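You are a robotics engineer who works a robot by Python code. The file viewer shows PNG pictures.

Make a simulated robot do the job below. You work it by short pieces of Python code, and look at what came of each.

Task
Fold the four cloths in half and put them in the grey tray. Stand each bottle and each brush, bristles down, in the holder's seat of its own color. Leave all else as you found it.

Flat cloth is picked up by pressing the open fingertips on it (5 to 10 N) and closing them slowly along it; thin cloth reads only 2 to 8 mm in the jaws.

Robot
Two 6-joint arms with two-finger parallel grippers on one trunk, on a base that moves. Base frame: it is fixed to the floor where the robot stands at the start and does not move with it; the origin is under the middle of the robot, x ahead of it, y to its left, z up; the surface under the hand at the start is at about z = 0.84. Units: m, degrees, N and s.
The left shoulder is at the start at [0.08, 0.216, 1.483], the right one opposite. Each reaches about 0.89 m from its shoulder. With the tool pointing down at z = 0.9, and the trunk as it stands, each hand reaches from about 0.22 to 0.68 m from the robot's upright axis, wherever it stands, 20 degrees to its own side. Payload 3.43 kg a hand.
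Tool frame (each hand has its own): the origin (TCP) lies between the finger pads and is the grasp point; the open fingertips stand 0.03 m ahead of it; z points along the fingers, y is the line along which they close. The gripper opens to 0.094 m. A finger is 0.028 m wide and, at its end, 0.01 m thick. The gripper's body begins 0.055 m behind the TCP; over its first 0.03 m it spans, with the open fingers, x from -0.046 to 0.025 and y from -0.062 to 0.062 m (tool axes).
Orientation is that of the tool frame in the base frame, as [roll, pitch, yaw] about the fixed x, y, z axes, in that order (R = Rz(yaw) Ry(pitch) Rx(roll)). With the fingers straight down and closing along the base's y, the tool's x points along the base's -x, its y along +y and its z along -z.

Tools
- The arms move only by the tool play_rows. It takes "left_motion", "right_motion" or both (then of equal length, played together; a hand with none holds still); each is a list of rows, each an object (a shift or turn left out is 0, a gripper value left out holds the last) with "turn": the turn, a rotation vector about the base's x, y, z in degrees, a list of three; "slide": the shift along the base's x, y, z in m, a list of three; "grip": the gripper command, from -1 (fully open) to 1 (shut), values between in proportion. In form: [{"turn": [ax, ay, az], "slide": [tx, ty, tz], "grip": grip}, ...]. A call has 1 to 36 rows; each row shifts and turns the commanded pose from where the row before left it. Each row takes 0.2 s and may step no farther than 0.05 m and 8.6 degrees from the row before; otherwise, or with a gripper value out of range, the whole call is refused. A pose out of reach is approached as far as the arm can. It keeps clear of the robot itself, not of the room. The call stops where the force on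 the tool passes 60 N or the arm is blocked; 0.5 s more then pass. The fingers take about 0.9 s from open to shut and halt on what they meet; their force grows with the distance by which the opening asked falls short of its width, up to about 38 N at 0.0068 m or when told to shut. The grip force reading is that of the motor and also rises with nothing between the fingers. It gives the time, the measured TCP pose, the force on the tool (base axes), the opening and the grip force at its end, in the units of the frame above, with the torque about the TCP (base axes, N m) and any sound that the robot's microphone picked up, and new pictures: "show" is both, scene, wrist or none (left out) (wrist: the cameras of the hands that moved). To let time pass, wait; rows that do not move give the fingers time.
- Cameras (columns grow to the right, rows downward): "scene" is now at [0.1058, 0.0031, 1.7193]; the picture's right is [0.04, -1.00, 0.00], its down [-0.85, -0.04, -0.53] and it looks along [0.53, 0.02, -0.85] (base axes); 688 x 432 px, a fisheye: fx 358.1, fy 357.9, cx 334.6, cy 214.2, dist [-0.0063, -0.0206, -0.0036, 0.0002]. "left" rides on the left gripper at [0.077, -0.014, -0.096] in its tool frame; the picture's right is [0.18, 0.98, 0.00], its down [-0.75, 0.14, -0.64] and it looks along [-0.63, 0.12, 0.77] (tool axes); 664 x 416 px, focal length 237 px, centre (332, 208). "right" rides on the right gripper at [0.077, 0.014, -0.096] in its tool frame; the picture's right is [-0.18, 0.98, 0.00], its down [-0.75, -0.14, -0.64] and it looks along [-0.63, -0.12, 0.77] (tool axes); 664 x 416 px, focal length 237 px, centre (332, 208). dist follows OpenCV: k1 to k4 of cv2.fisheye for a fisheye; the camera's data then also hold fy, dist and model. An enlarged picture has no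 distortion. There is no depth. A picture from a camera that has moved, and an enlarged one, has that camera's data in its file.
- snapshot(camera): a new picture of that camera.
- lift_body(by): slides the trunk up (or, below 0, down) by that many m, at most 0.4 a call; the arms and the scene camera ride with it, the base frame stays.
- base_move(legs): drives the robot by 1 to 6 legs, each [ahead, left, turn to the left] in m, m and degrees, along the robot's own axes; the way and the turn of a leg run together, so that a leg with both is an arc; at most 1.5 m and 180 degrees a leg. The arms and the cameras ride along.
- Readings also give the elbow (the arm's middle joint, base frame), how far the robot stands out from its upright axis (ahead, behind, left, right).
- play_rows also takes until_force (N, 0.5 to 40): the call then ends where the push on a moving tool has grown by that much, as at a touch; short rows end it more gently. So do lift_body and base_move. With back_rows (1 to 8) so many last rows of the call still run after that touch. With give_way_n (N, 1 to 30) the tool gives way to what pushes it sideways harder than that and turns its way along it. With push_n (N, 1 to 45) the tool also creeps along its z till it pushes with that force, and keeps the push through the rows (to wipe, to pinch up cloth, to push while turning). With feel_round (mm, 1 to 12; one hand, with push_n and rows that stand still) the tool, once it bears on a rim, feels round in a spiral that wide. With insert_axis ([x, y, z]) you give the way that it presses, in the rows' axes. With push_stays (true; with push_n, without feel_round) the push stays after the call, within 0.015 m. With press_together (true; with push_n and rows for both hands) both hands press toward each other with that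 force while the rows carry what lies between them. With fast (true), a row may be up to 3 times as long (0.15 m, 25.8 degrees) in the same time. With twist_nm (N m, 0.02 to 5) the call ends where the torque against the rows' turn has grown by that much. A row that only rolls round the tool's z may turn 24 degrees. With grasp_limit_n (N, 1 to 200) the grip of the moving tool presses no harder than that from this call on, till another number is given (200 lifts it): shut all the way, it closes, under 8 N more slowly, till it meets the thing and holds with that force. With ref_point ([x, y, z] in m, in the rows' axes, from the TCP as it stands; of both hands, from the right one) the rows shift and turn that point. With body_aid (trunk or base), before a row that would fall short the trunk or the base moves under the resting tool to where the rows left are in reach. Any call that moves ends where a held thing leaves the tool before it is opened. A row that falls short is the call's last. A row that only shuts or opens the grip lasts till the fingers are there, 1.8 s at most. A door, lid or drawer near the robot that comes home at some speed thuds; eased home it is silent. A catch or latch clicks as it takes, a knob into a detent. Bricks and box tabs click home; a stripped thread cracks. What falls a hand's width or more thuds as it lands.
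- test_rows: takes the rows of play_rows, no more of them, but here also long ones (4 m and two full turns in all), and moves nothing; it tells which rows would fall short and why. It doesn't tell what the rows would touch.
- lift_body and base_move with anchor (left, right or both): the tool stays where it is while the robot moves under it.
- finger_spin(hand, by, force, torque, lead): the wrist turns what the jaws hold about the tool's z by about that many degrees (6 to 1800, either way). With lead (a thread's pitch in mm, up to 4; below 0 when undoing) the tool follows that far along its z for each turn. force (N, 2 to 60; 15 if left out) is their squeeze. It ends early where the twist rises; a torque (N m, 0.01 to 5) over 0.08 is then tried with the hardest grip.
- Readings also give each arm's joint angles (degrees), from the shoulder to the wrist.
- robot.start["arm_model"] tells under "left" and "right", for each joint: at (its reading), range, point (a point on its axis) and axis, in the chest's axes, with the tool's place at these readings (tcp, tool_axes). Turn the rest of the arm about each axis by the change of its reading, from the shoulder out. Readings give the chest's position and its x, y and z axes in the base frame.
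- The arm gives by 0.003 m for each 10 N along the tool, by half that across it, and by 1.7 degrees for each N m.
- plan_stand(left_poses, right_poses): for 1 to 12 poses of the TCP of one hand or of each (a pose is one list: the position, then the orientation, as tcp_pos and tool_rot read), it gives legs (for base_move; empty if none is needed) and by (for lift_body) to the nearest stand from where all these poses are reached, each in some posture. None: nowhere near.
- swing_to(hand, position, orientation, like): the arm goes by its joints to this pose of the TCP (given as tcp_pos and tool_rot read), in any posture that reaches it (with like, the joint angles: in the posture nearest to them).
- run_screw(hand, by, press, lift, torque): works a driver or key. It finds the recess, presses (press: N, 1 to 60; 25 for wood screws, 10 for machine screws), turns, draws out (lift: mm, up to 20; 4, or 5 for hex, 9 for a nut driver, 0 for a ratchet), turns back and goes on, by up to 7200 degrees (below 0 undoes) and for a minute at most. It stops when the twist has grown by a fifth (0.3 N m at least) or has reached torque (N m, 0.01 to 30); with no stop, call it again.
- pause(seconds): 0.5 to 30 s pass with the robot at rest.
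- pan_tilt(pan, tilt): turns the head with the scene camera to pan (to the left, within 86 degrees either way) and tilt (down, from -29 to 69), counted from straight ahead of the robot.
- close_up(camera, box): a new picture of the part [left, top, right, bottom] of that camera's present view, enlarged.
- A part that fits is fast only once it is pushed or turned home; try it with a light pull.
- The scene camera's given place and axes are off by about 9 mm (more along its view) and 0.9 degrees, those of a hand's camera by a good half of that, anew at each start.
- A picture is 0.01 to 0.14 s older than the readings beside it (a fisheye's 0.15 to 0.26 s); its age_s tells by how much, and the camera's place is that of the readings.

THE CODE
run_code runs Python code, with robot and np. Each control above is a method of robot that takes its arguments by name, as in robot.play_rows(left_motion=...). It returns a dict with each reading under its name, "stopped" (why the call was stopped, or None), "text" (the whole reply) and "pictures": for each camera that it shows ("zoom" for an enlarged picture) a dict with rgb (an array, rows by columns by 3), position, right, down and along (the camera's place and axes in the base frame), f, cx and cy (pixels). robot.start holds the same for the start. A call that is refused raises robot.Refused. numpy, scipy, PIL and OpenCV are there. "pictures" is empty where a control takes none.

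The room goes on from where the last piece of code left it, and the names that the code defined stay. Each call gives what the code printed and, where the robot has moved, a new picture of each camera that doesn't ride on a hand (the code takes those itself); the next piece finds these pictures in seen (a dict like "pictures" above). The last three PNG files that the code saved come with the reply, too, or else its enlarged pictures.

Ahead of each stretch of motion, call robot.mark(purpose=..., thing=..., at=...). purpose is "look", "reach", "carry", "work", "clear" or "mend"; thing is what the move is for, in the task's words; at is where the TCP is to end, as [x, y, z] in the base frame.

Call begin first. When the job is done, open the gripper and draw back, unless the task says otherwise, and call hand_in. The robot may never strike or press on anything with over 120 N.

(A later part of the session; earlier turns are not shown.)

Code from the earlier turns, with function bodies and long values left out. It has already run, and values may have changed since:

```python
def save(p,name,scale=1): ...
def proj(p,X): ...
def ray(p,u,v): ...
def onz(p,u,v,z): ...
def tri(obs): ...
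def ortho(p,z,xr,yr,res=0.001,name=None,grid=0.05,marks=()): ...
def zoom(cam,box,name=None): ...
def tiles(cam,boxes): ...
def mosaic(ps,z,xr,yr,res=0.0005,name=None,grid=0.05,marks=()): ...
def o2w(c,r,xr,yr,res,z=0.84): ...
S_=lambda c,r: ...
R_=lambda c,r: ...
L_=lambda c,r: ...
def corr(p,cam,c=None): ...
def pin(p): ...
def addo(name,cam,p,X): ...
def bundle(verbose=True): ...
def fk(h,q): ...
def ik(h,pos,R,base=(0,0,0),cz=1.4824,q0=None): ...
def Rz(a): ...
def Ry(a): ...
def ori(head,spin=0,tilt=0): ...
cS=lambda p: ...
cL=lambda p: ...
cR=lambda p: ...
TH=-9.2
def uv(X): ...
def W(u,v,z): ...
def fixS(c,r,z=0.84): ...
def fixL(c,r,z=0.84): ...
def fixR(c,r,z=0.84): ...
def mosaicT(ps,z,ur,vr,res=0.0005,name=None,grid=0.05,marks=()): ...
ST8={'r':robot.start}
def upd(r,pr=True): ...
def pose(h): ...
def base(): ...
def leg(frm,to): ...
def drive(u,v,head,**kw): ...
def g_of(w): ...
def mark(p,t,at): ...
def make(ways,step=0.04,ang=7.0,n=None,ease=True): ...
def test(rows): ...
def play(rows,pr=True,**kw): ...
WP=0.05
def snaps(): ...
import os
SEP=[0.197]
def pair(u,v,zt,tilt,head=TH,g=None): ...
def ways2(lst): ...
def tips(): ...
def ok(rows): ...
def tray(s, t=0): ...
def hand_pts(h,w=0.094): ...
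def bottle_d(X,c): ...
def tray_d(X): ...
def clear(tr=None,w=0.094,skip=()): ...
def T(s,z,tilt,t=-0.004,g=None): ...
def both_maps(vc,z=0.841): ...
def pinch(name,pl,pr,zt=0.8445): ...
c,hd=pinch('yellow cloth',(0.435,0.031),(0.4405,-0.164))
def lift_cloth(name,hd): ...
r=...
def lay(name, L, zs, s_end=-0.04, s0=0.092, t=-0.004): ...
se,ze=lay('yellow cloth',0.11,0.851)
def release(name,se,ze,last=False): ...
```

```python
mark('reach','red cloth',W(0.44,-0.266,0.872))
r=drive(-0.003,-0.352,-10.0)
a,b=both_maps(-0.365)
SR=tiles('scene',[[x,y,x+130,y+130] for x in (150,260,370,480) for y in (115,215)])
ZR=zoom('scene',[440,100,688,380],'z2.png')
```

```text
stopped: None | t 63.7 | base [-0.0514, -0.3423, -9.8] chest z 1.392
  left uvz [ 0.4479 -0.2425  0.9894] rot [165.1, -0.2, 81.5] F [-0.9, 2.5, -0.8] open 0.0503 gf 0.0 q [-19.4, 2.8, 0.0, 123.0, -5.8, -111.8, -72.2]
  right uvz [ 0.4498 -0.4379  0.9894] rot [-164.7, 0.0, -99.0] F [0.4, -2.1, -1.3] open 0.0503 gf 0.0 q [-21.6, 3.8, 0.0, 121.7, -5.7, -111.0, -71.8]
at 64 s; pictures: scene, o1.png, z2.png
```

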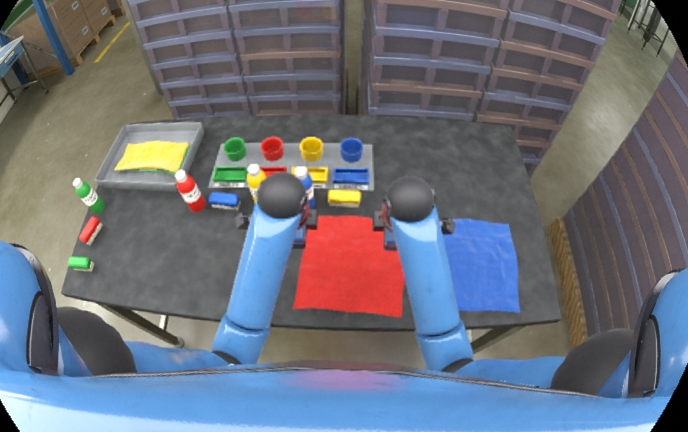

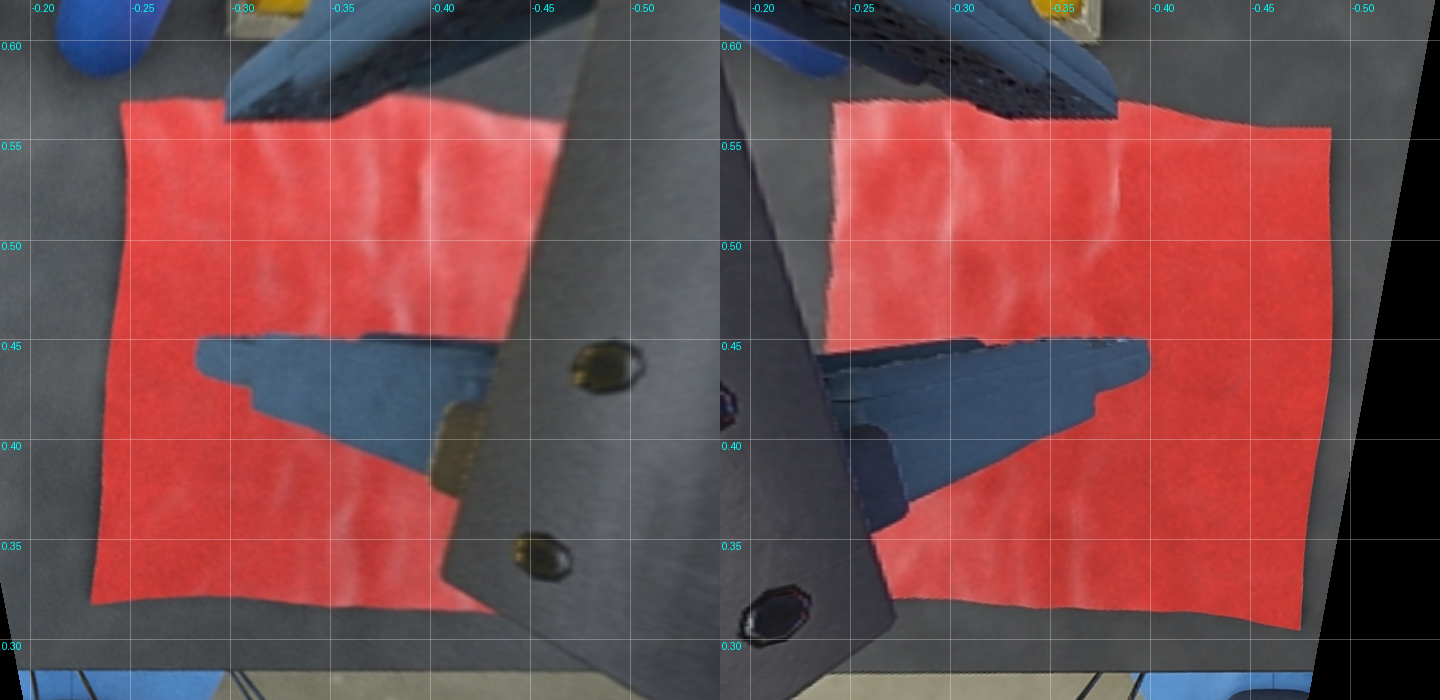

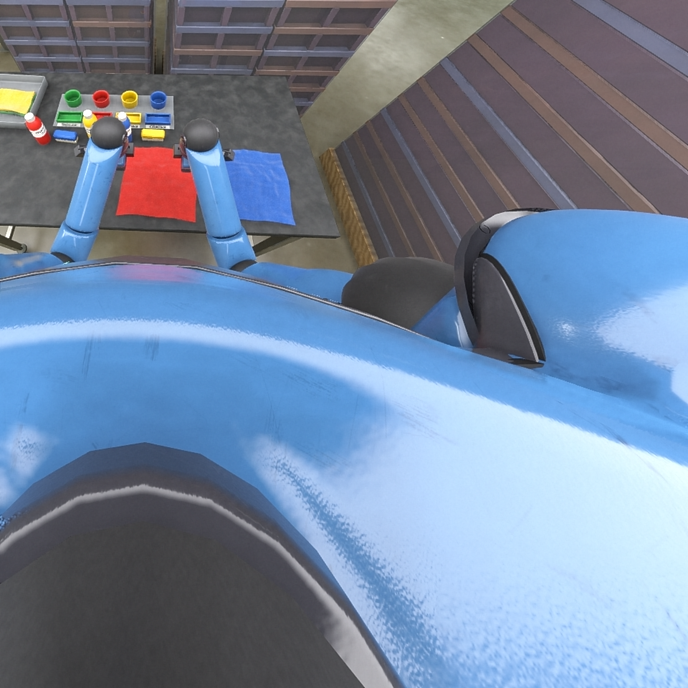

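```python
ps=cS(seen['scene'])
print('pallet floor line',[uv(onz(ps,*p,0.0)).round(2) for p in [(549,228),(566,290),(576,345)]])
def pinch(name,pl,pr,zt=0.8445):
    pl=np.array(pl);pr=np.array(pr); c=(pl+pr)/2; d=pl-pr; SEP[0]=float(np.linalg.norm(d)); hd=TH+np.degrees(np.arctan2(-d[0],d[1]))
    rows=make(ways2([(c[0]+0.002,c[1],0.885,1.5,hd,g_of(WP)),(c[0],c[1],zt,0,hd,g_of(WP))]),step=0.032,ang=6); clear(w=WP)
    assert ok(rows)
    mark('reach',name,W(*pl,0.872)); r=play(rows,pr=False); assert not r['stopped'],r['text']
    mark('work',name,W(*pl,0.872))
    seq=[{'grip':g_of(WP)}]*3
    r=play({'left_motion':seq,'right_motion':seq},push_n=7,pr=False); print(r['left_force'],r['right_force'],tips())
    assert not r['stopped'] and min(r['left_force'][2],r['right_force'][2])>4,r['text']
    seq=[{'grip':float(g),'slide':[0,0,-0.00005]} for g in np.linspace(g_of(WP),1,7)[1:]]+[{'grip':1.0}]
    r=play({'left_motion':seq,'right_motion':seq},push_n=7)
    return c,hd
c,hd=pinch('red cloth',(0.4445,-0.268),(0.4325,-0.461))
a,b=both_maps(-0.365)
a,b=snaps()
```

```text
pallet floor line [array([ 1.04, -1.55,  0.  ]), array([ 0.64, -1.57, -0.  ]), array([ 0.33, -1.58,  0.  ])]
left {'table': (0.005, 6)}
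right {'table': (0.005, 6)}
[-1.8, 0.7, 7.6] [0.7, -2.8, 9.2] [[ 0.4446 -0.2698  0.8416]
 [ 0.433  -0.4615  0.8419]]
stopped: None | t 71.9 | base [-0.0514, -0.3428, -9.8] chest z 1.392
  left uvz [ 0.4442 -0.2703  0.8716] rot [179.8, -0.2, 77.2] F [-0.6, 1.6, 6.5] open 0.0025 gf 30.3 q [-20.5, 5.6, 0.0, 98.5, -0.3, -104.0, -72.7]
  right uvz [ 0.4323 -0.4615  0.8718] rot [179.9, -0.1, -102.7] F [-1.7, -0.9, 7.0] open 0.0025 gf 38.0 q [-16.5, 2.7, 0.0, 102.0, -0.1, -104.8, -70.6]
  > ["left joints allow a turn about the tool's z of: [100.0, -240.0]", "right joints allow a turn about the tool's z of: [240.0, -100.0]"]
at 72 s; pictures: scene, o1.png, w.png
```

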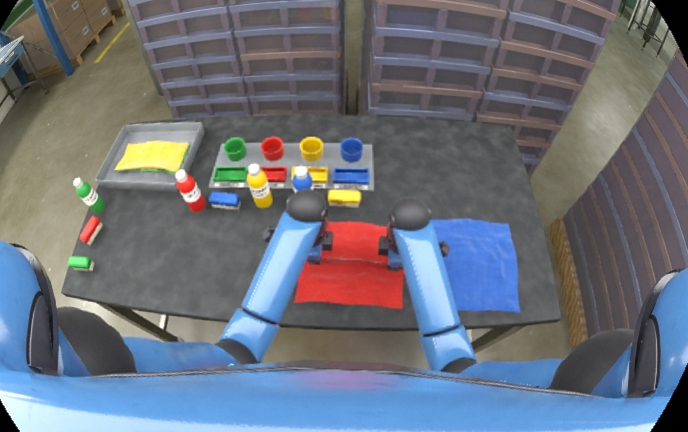

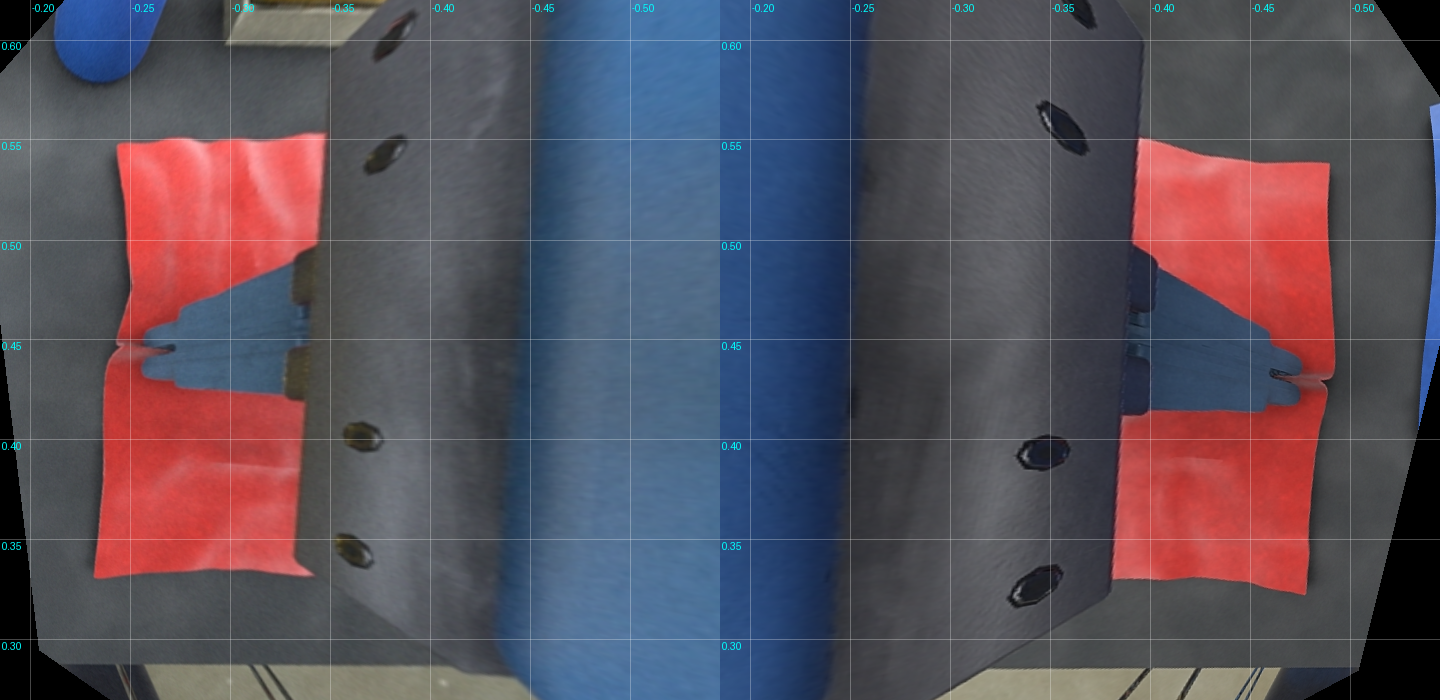

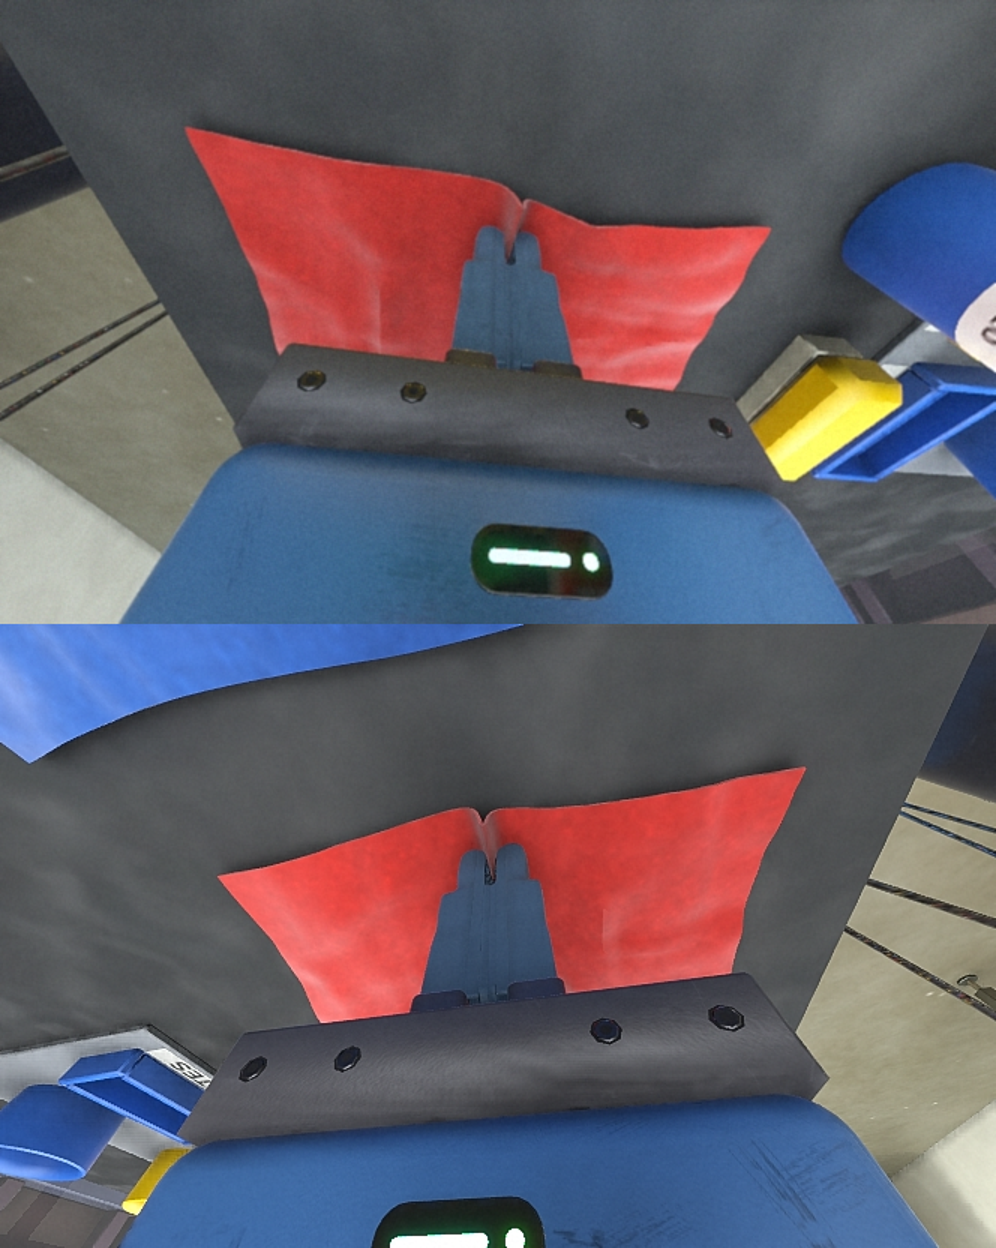

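```python
def lift_cloth(name,hd,ext=0.003):
    t=tips(); c=t.mean(0); SEP[0]=float(np.linalg.norm(t[0,:2]-t[1,:2]))+ext
    b=uv(np.r_[base()[:2],0])
    lst=[(c[0],c[1],0.875,2,hd),(c[0]+0.005,c[1],0.95,15,hd),(0.485,c[1]+np.clip(b[1]-0.006-c[1],-0.03,0.03),1.025,30,base()[2])]
    rows=make(ways2(lst),step=0.03,ang=6); assert ok(rows)
    mark('work',name,pair(*lst[-1])[0][0]); r=play(rows); return r
r=lift_cloth('red cloth',hd)
a,b=snaps()
if not r['stopped'] and min(r['left_opening'],r['right_opening'])>0.001:
    mark('carry','red cloth',pair(*T(-0.04,0.872,15))[0][0])
    r=drive(0.0,0.27,-10.5)
    a,b=snaps()
```

```text
stopped: None | t 74.1 | base [-0.0514, -0.3428, -9.8] chest z 1.392
  left uvz [ 0.4706 -0.2548  1.0482] rot [150.3, 0.4, 79.9] F [0.1, 1.5, -0.1] open 0.0025 gf 30.7 q [-22.2, 3.3, 0.0, 130.8, -10.7, -105.7, -73.6]
  right uvz [ 0.4684 -0.4497  1.0473] rot [-150.0, 0.3, -99.9] F [0.2, 0.2, -2.0] open 0.0025 gf 37.9 q [-22.0, 2.8, 0.0, 130.9, -11.1, -105.2, -73.3]
  > ["left joints allow a turn about the tool's z of: [90.0, -240.0]", "right joints allow a turn about the tool's z of: [240.0, -90.0]"]
stopped: None | t 79.5 | base [0.0368, 0.2814, -10.1] chest z 1.392
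  left uvz [0.4652 0.3683 1.0484] rot [150.3, 0.3, 79.6] F [0.6, -1.3, -0.8] open 0.0025 gf 30.5 q [-22.2, 3.3, 0.0, 130.7, -10.7, -105.7, -73.6]
  right uvz [0.462  0.1738 1.0471] rot [-149.9, 0.4, -100.3] F [-0.4, -0.1, -2.0] open 0.0025 gf 37.6 q [-22.1, 2.9, 0.0, 130.8, -11.1, -105.2, -73.3]
at 80 s; pictures: scene, w.png
```

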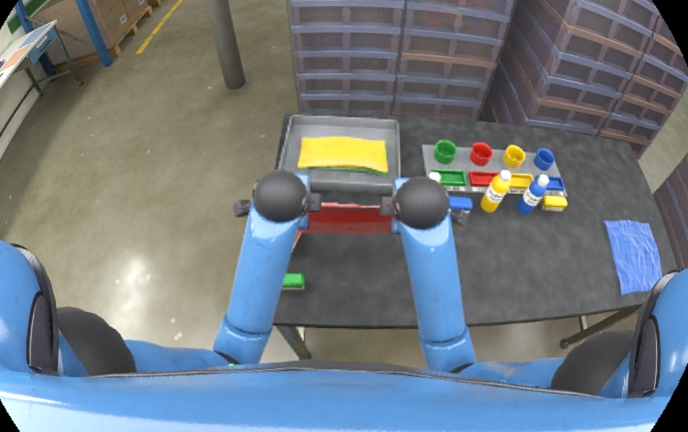

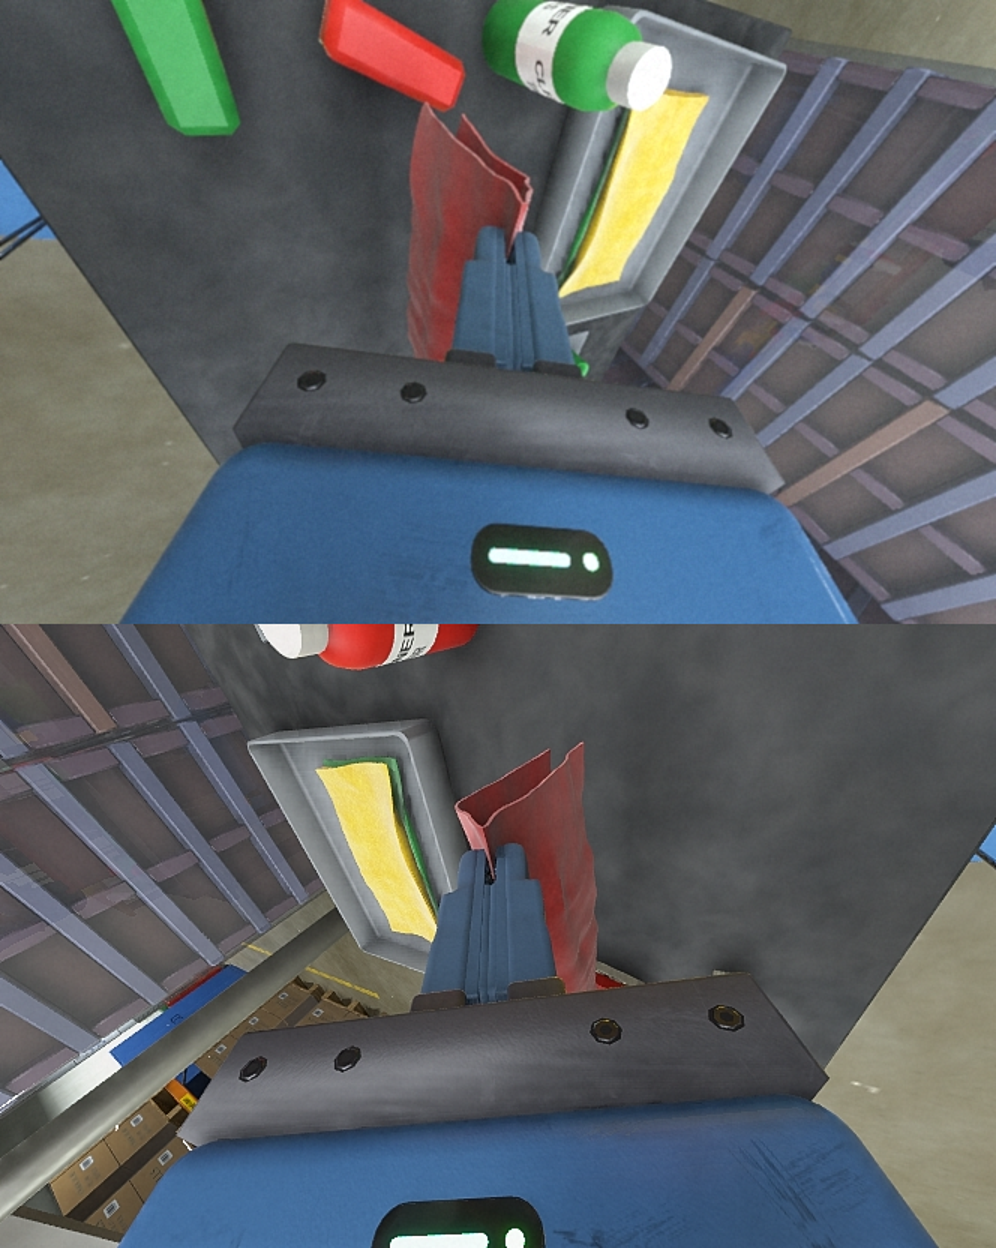

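```python
print(tips(), base(), SEP)
def lay(name,L,zs,s_end=-0.04,s0=0.092,t=-0.004,t0=50):
    z0=0.845+L+0.014; ze=zs+0.013
    w1=[(0.60,0.264,1.035,36,-10.5),T(0.02,1.025,45,t),T(s0-0.008,z0+0.03,t0,t),T(s0,z0,t0,t)]
    ds=s0-s_end; dz=z0-ze
    w2=[T(s0-ds*a,z0-dz*b,ti,t) for a,b,ti in [(0.23,0.23,44),(0.51,0.52,35),(0.79,0.81,24),(1,1,16)]]
    assert ok(make(ways2(w1+w2),step=0.035,ang=6))
    r1=make(ways2(w1),step=0.035,ang=6); clear(w=0.003)
    r=play(r1,pr=False); assert not r['stopped'],r['text']
    ST8['hover']=snaps(); os.rename('w.png','h.png')
    r2=make(ways2(w2),step=0.018,ang=4); clear(w=0.003); assert ok(r2)
    r=play(r2); print(tips())
    snaps(); zoom('scene',[270,90,410,220],'z1.png')
    return s_end,ze
mark('carry','red cloth',pair(*T(-0.036,0.870,16))[0][0])
se,ze=lay('red cloth',0.11,0.857,s_end=-0.036,s0=0.096)
```

```text
[[0.4801 0.3679 1.0223]
 [0.477  0.1737 1.0211]] [  0.0368   0.2814 -10.1   ] [0.19480626457724926]
left {}
right {}
left {'green': (0.043, 12), 'tray': (0.047, 12), 'table': (0.027, 12)}
right {'tray': (0.044, 12), 'table': (0.027, 12)}
stopped: None | t 87.7 | base [0.0369, 0.2819, -10.1] chest z 1.392
  left uvz [0.7271 0.3889 0.8999] rot [163.5, 0.2, 78.5] F [-0.4, -2.0, -0.9] open 0.0025 gf 30.2 q [-9.0, 47.1, 0.0, 35.8, -2.1, -66.6, -81.8]
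  right uvz [0.718  0.195  0.8989] rot [-163.7, 0.1, -101.5] F [0.9, -0.9, -2.8] open 0.0025 gf 38.1 q [-13.5, 48.8, 0.0, 32.5, -4.4, -65.5, -73.7]
  > ["left joints allow a turn about the tool's z of: [90.0, -250.0]", "right joints allow a turn about the tool's z of: [240.0, -90.0]"]
[[0.7356 0.3885 0.8711]
 [0.7264 0.1947 0.8701]]
at 88 s; pictures: scene, h.png, w.png, z1.png
```

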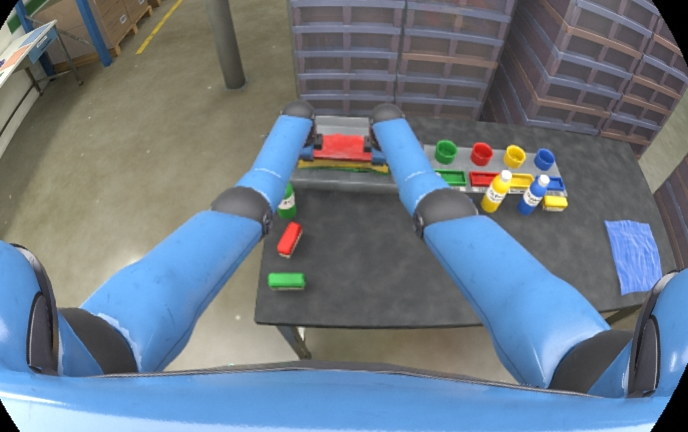

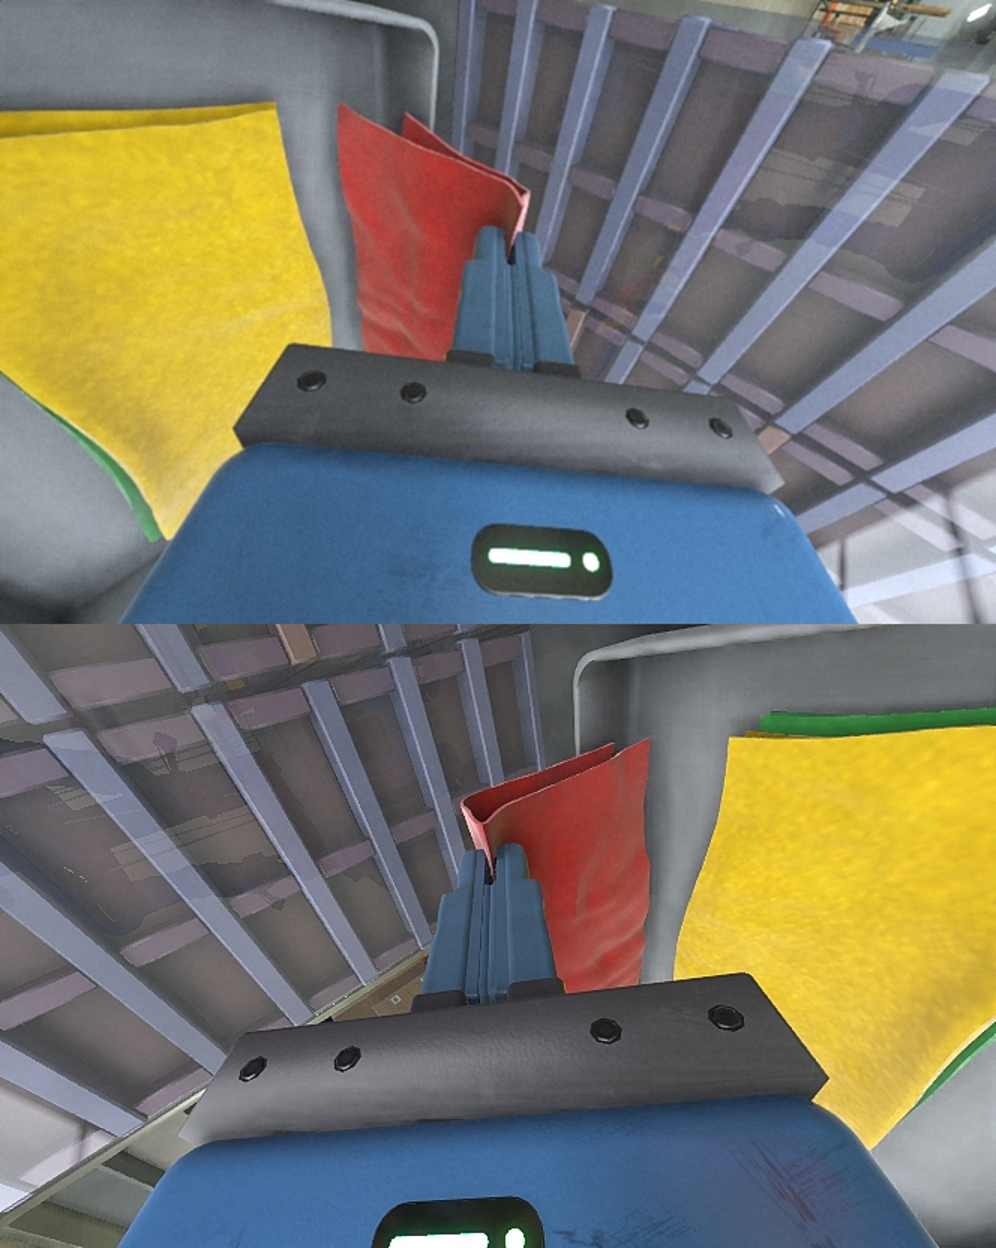

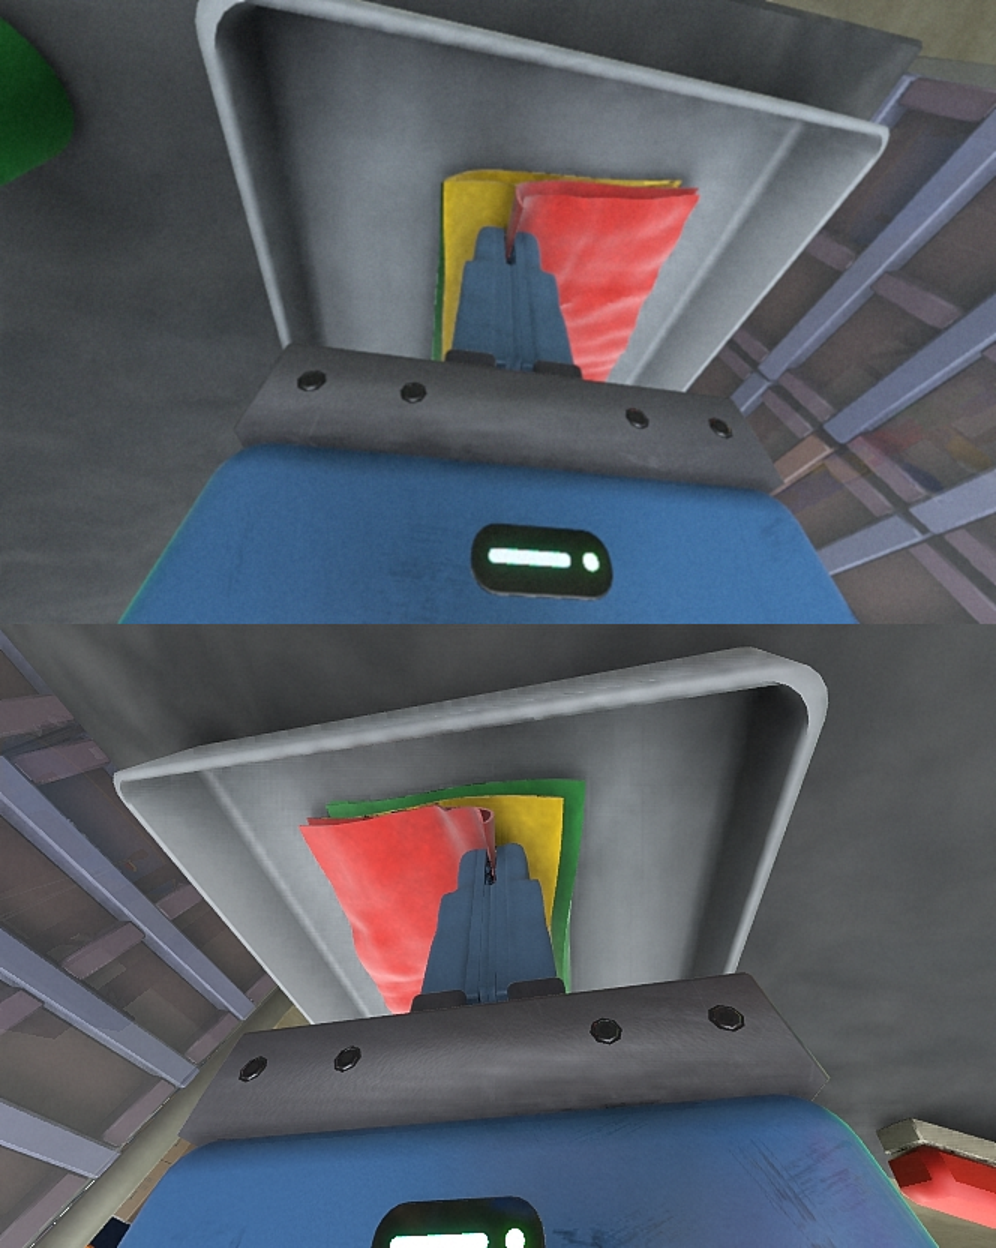

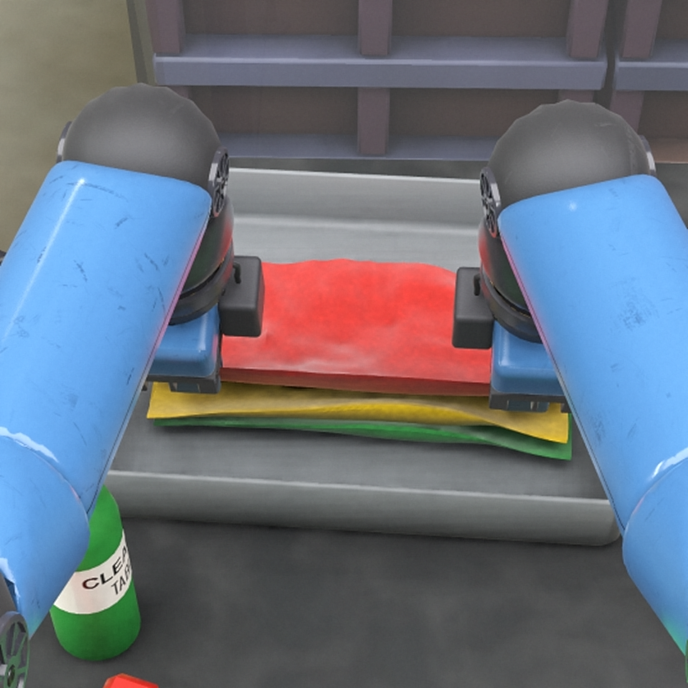

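```python
rows=make(ways2([T(-0.043,0.870,15)]),n=1,ease=False)
r=play(rows,pr=False)
release('red cloth',-0.043,0.870)
```

```text
left {'green': (0.023, 1), 'tray': (0.02, 1), 'table': (0.024, 0)}
right {'red': (0.035, 1), 'tray': (0.019, 1), 'table': (0.024, 0)}
stopped: None | t 92.9 | base [0.0369, 0.2819, -10.1] chest z 1.392
  left uvz [0.4466 0.365  0.9895] rot [164.9, 0.1, 80.5] F [0.9, 1.1, 0.6] open 0.0503 gf 0.2 q [-21.4, 4.0, 0.0, 121.5, -5.9, -111.4, -70.8]
  right uvz [0.4468 0.1706 0.9897] rot [-165.0, -0.1, -98.9] F [0.3, -1.6, -0.9] open 0.0495 gf 0.1 q [-19.1, 3.9, 0.0, 121.8, -5.0, -111.3, -74.5]
  > ["left joints allow a turn about the tool's z of: [100.0, -240.0]", "right joints allow a turn about the tool's z of: [240.0, -90.0]"]
at 93 s; pictures: scene, z1.png, o1.png
```

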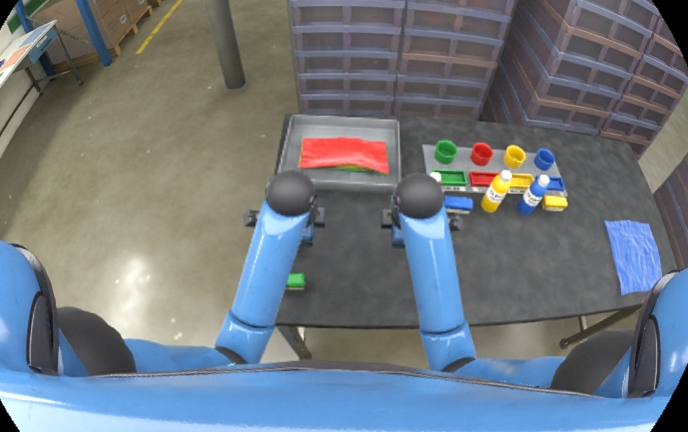

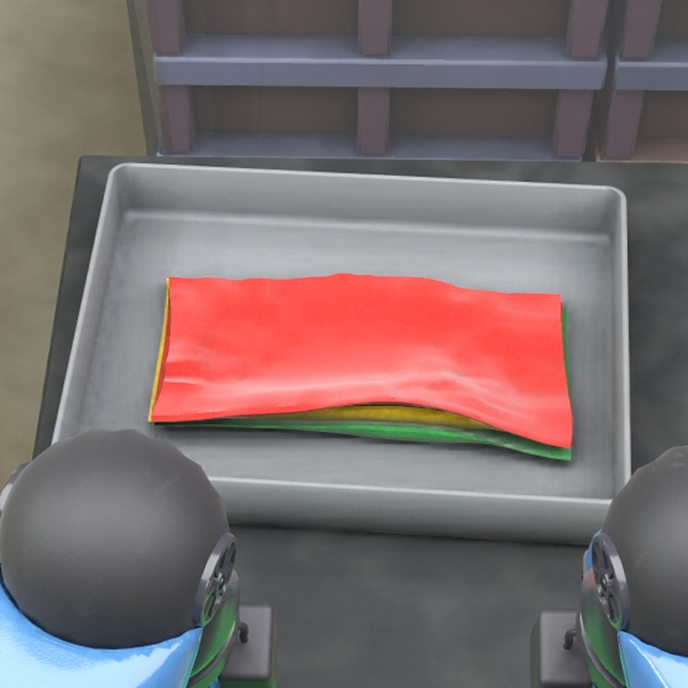

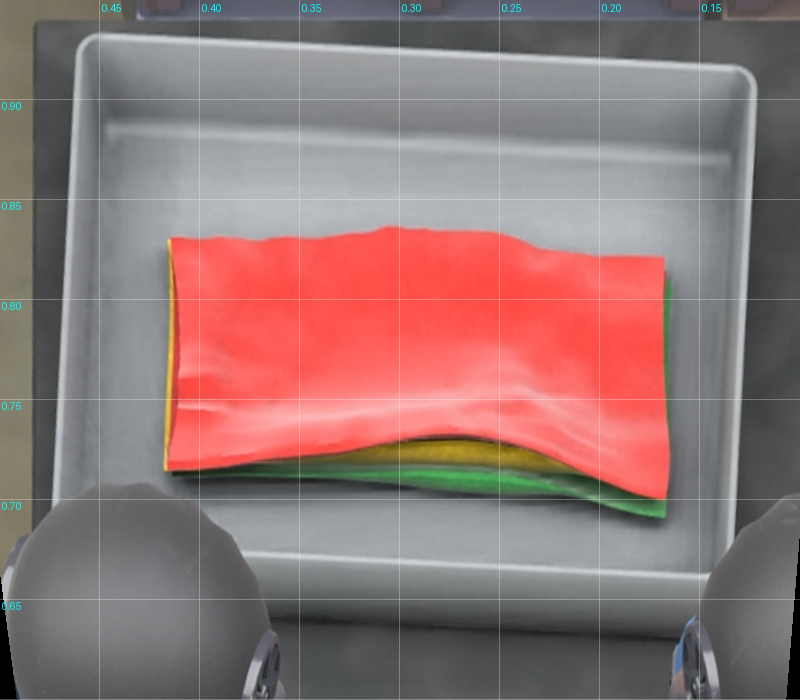

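```python
PILE1=zoom('scene',[290,115,400,195])
mark('reach','blue cloth',W(0.44,-0.565,0.872))
r=drive(-0.006,-0.648,-10.0)
a,b=both_maps(-0.66)
SB=tiles('scene',[[x,y,x+110,y+110] for x in (50,140,230) for y in (125,)])
save(SB[0],'z1.png'); save(SB[1],'z2.png')
```

```text
stopped: None | t 98.5 | base [-0.1128, -0.6525, -10.1] chest z 1.392
  left uvz [ 0.4482 -0.5784  0.9893] rot [164.9, 0.2, 80.5] F [-1.0, 1.3, -0.1] open 0.0503 gf 0.1 q [-21.3, 4.0, 0.0, 121.5, -5.9, -111.4, -70.9]
  right uvz [ 0.4483 -0.7736  0.9896] rot [-165.0, -0.2, -98.9] F [0.2, -2.3, -0.3] open 0.0495 gf 0.0 q [-19.1, 3.9, 0.0, 121.7, -5.0, -111.3, -74.5]
at 99 s; pictures: scene, o1.png, z1.png, z2.png
```

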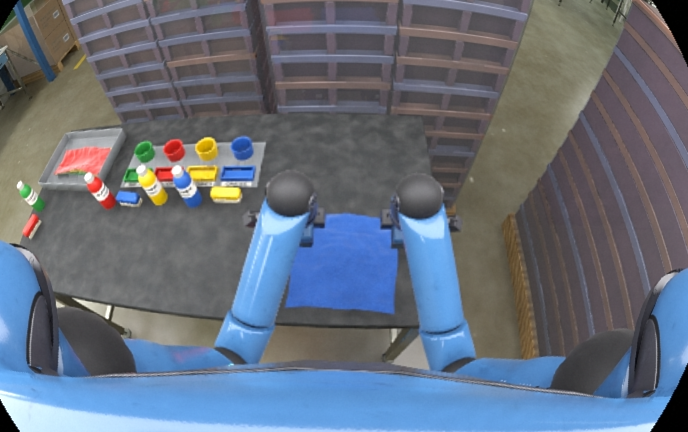

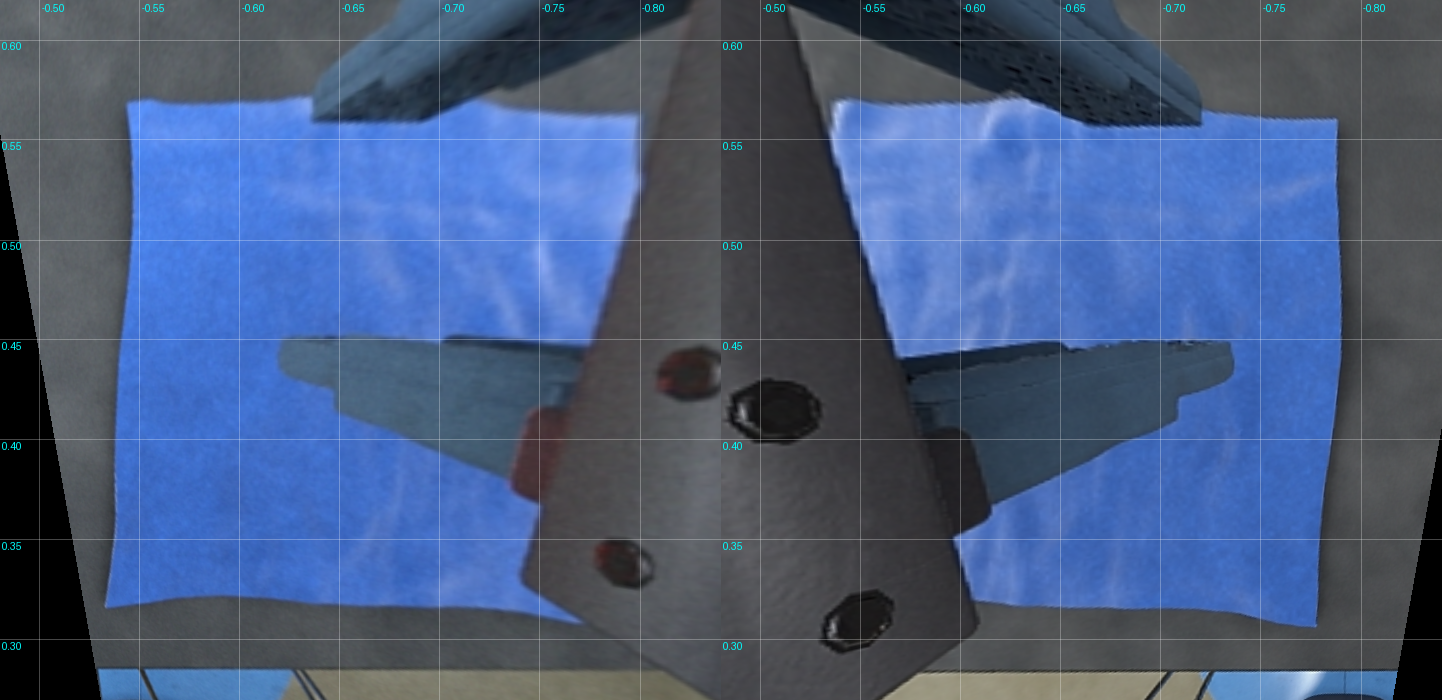

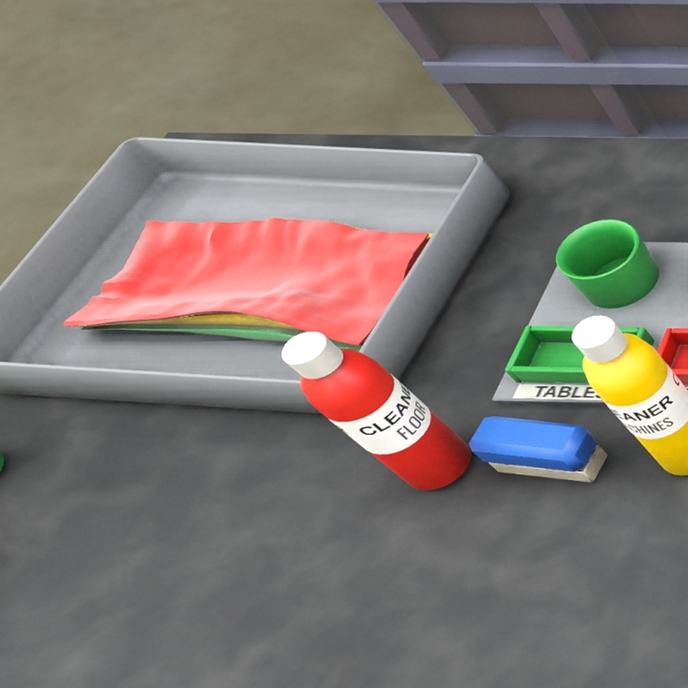

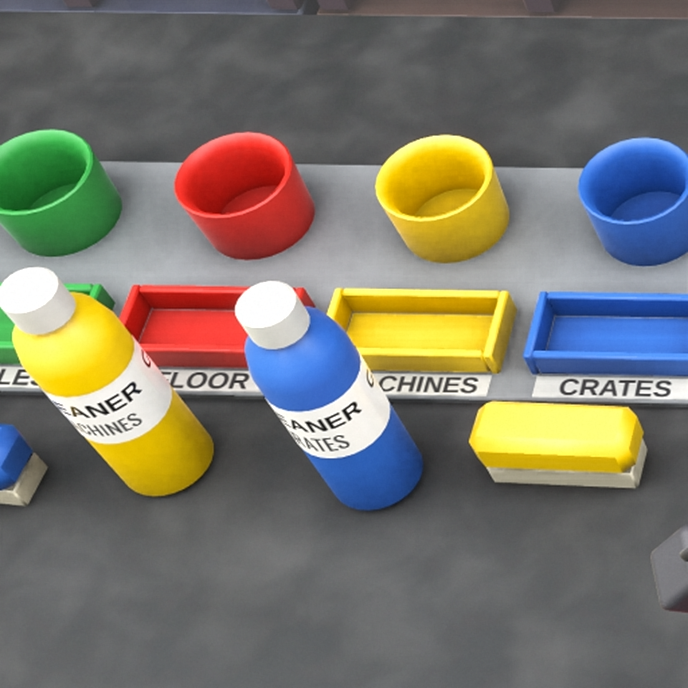

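```python
c,hd=pinch('blue cloth',(0.444,-0.567),(0.4345,-0.762))
a,b=both_maps(-0.66)
r=ST8['r']
if not r['stopped'] and min(r['left_opening'],r['right_opening'])>0.001 and max(r['left_opening'],r['right_opening'])<0.008:
    r=lift_cloth('blue cloth',hd,ext=0.002)
    a,b=snaps()
```

```text
left {'table': (0.005, 6)}
right {'table': (0.005, 6)}
[-0.4, 2.6, 8.2] [-0.2, -1.8, 6.9] [[ 0.4436 -0.5681  0.8416]
 [ 0.4346 -0.7633  0.8419]]
stopped: None | t 105.0 | base [-0.1129, -0.6528, -10.1] chest z 1.392
  left uvz [ 0.4437 -0.569   0.8715] rot [180.0, -0.3, 78.0] F [-1.2, 3.0, 6.5] open 0.0025 gf 30.7 q [-17.2, 5.1, 0.0, 99.0, -0.3, -104.3, -74.7]
  right uvz [ 0.4341 -0.7627  0.8719] rot [-179.8, -0.2, -102.2] F [-1.1, -2.4, 6.6] open 0.0025 gf 30.9 q [-19.0, 4.6, 0.0, 99.7, -0.2, -104.3, -69.0]
  > ["left joints allow a turn about the tool's z of: [90.0, -240.0]", "right joints allow a turn about the tool's z of: [240.0, -100.0]"]
stopped: None | t 107.3 | base [-0.1129, -0.6528, -10.1] chest z 1.392
  left uvz [ 0.4719 -0.5699  1.0482] rot [150.0, 0.1, 79.8] F [1.0, 0.1, -0.7] open 0.0025 gf 30.0 q [-21.1, 3.6, 0.0, 130.2, -10.6, -105.2, -74.4]
  right uvz [ 0.4686 -0.7668  1.048 ] rot [-150.2, 0.5, -99.6] F [-0.7, -0.1, 0.8] open 0.0025 gf 31.2 q [-21.9, 4.0, 0.0, 129.8, -10.4, -105.4, -73.8]
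  > ["left joints allow a turn about the tool's z of: [90.0, -240.0]", "right joints allow a turn about the tool's z of: [240.0, -90.0]"]
at 109 s; pictures: scene, o1.png, w.png
```

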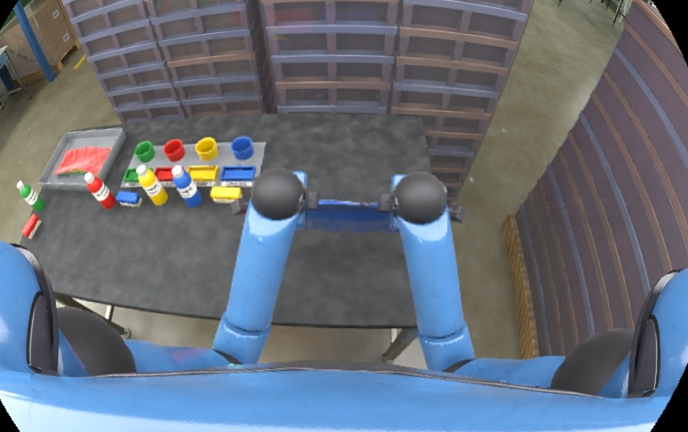

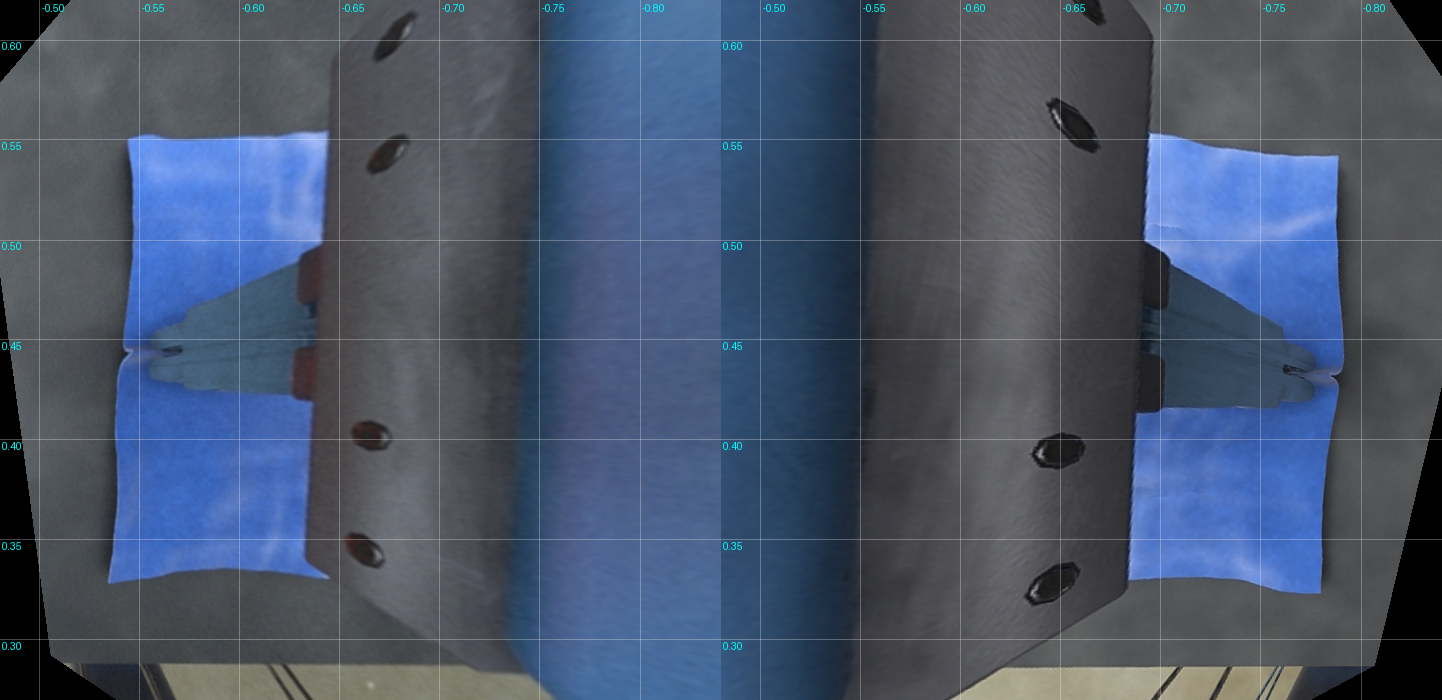

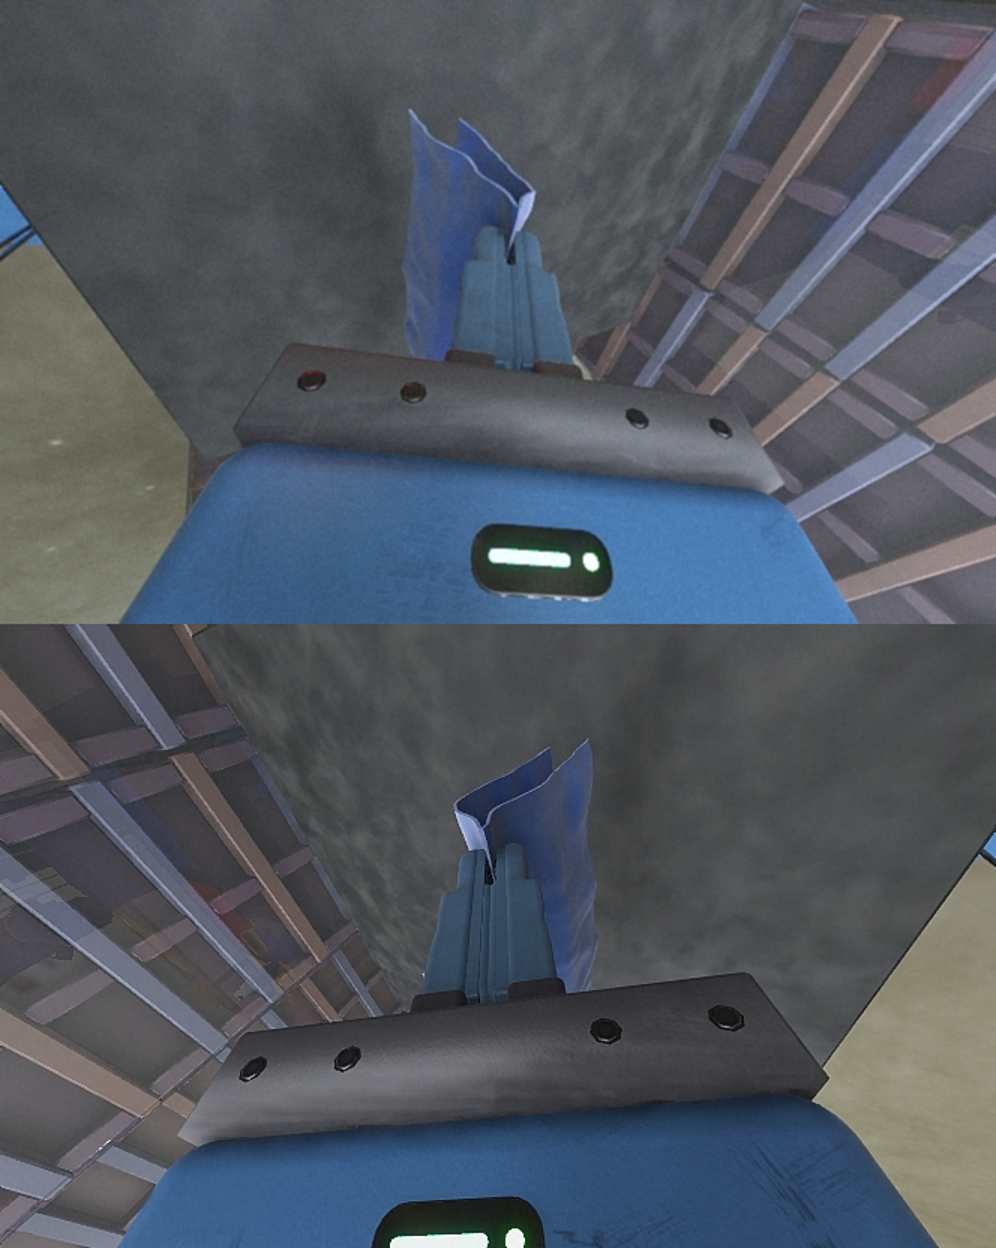

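```python
mark('carry','blue cloth',pair(*T(-0.042,0.875,16))[0][0])
r=drive(0.0,0.262,-10.4)
assert not r['stopped'] and min(r['left_opening'],r['right_opening'])>0.001
se,ze=lay('blue cloth',0.11,0.862,s_end=-0.042,s0=0.096)
```

```text
stopped: None | t 114.0 | base [0.038, 0.2503, -9.9] chest z 1.392
  left uvz [0.4768 0.3455 1.0471] rot [150.1, 0.2, 79.7] F [0.4, 0.3, -1.7] open 0.0025 gf 30.8 q [-21.1, 3.5, 0.0, 130.1, -10.5, -105.2, -74.4]
  right uvz [0.4744 0.1488 1.0475] rot [-150.4, 0.4, -99.6] F [-1.8, -0.6, -0.8] open 0.0025 gf 31.1 q [-21.9, 4.1, 0.0, 129.6, -10.4, -105.4, -73.8]
left {}
right {}
left {'green': (0.039, 12), 'table': (0.032, 12)}
right {'red': (0.048, 12), 'tray': (0.043, 12), 'table': (0.032, 12)}
stopped: None | t 122.1 | base [0.038, 0.2499, -9.9] chest z 1.392
  left uvz [0.7189 0.3894 0.9038] rot [163.9, 0.0, 78.7] F [-0.2, -0.2, 0.0] open 0.0025 gf 30.8 q [-6.2, 41.2, 0.0, 47.7, -1.5, -72.9, -84.8]
  right uvz [0.7124 0.1939 0.9039] rot [-163.8, -0.1, -101.5] F [-2.5, -1.6, 0.2] open 0.0025 gf 31.7 q [-16.7, 46.9, 0.0, 37.1, -5.5, -68.6, -70.6]
  > ["left joints allow a turn about the tool's z of: [80.0, -250.0]", "right joints allow a turn about the tool's z of: [240.0, -100.0]"]
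[[0.7272 0.3891 0.875 ]
 [0.7207 0.1935 0.8751]]
at 122 s; pictures: scene, h.png, w.png, z1.png
```

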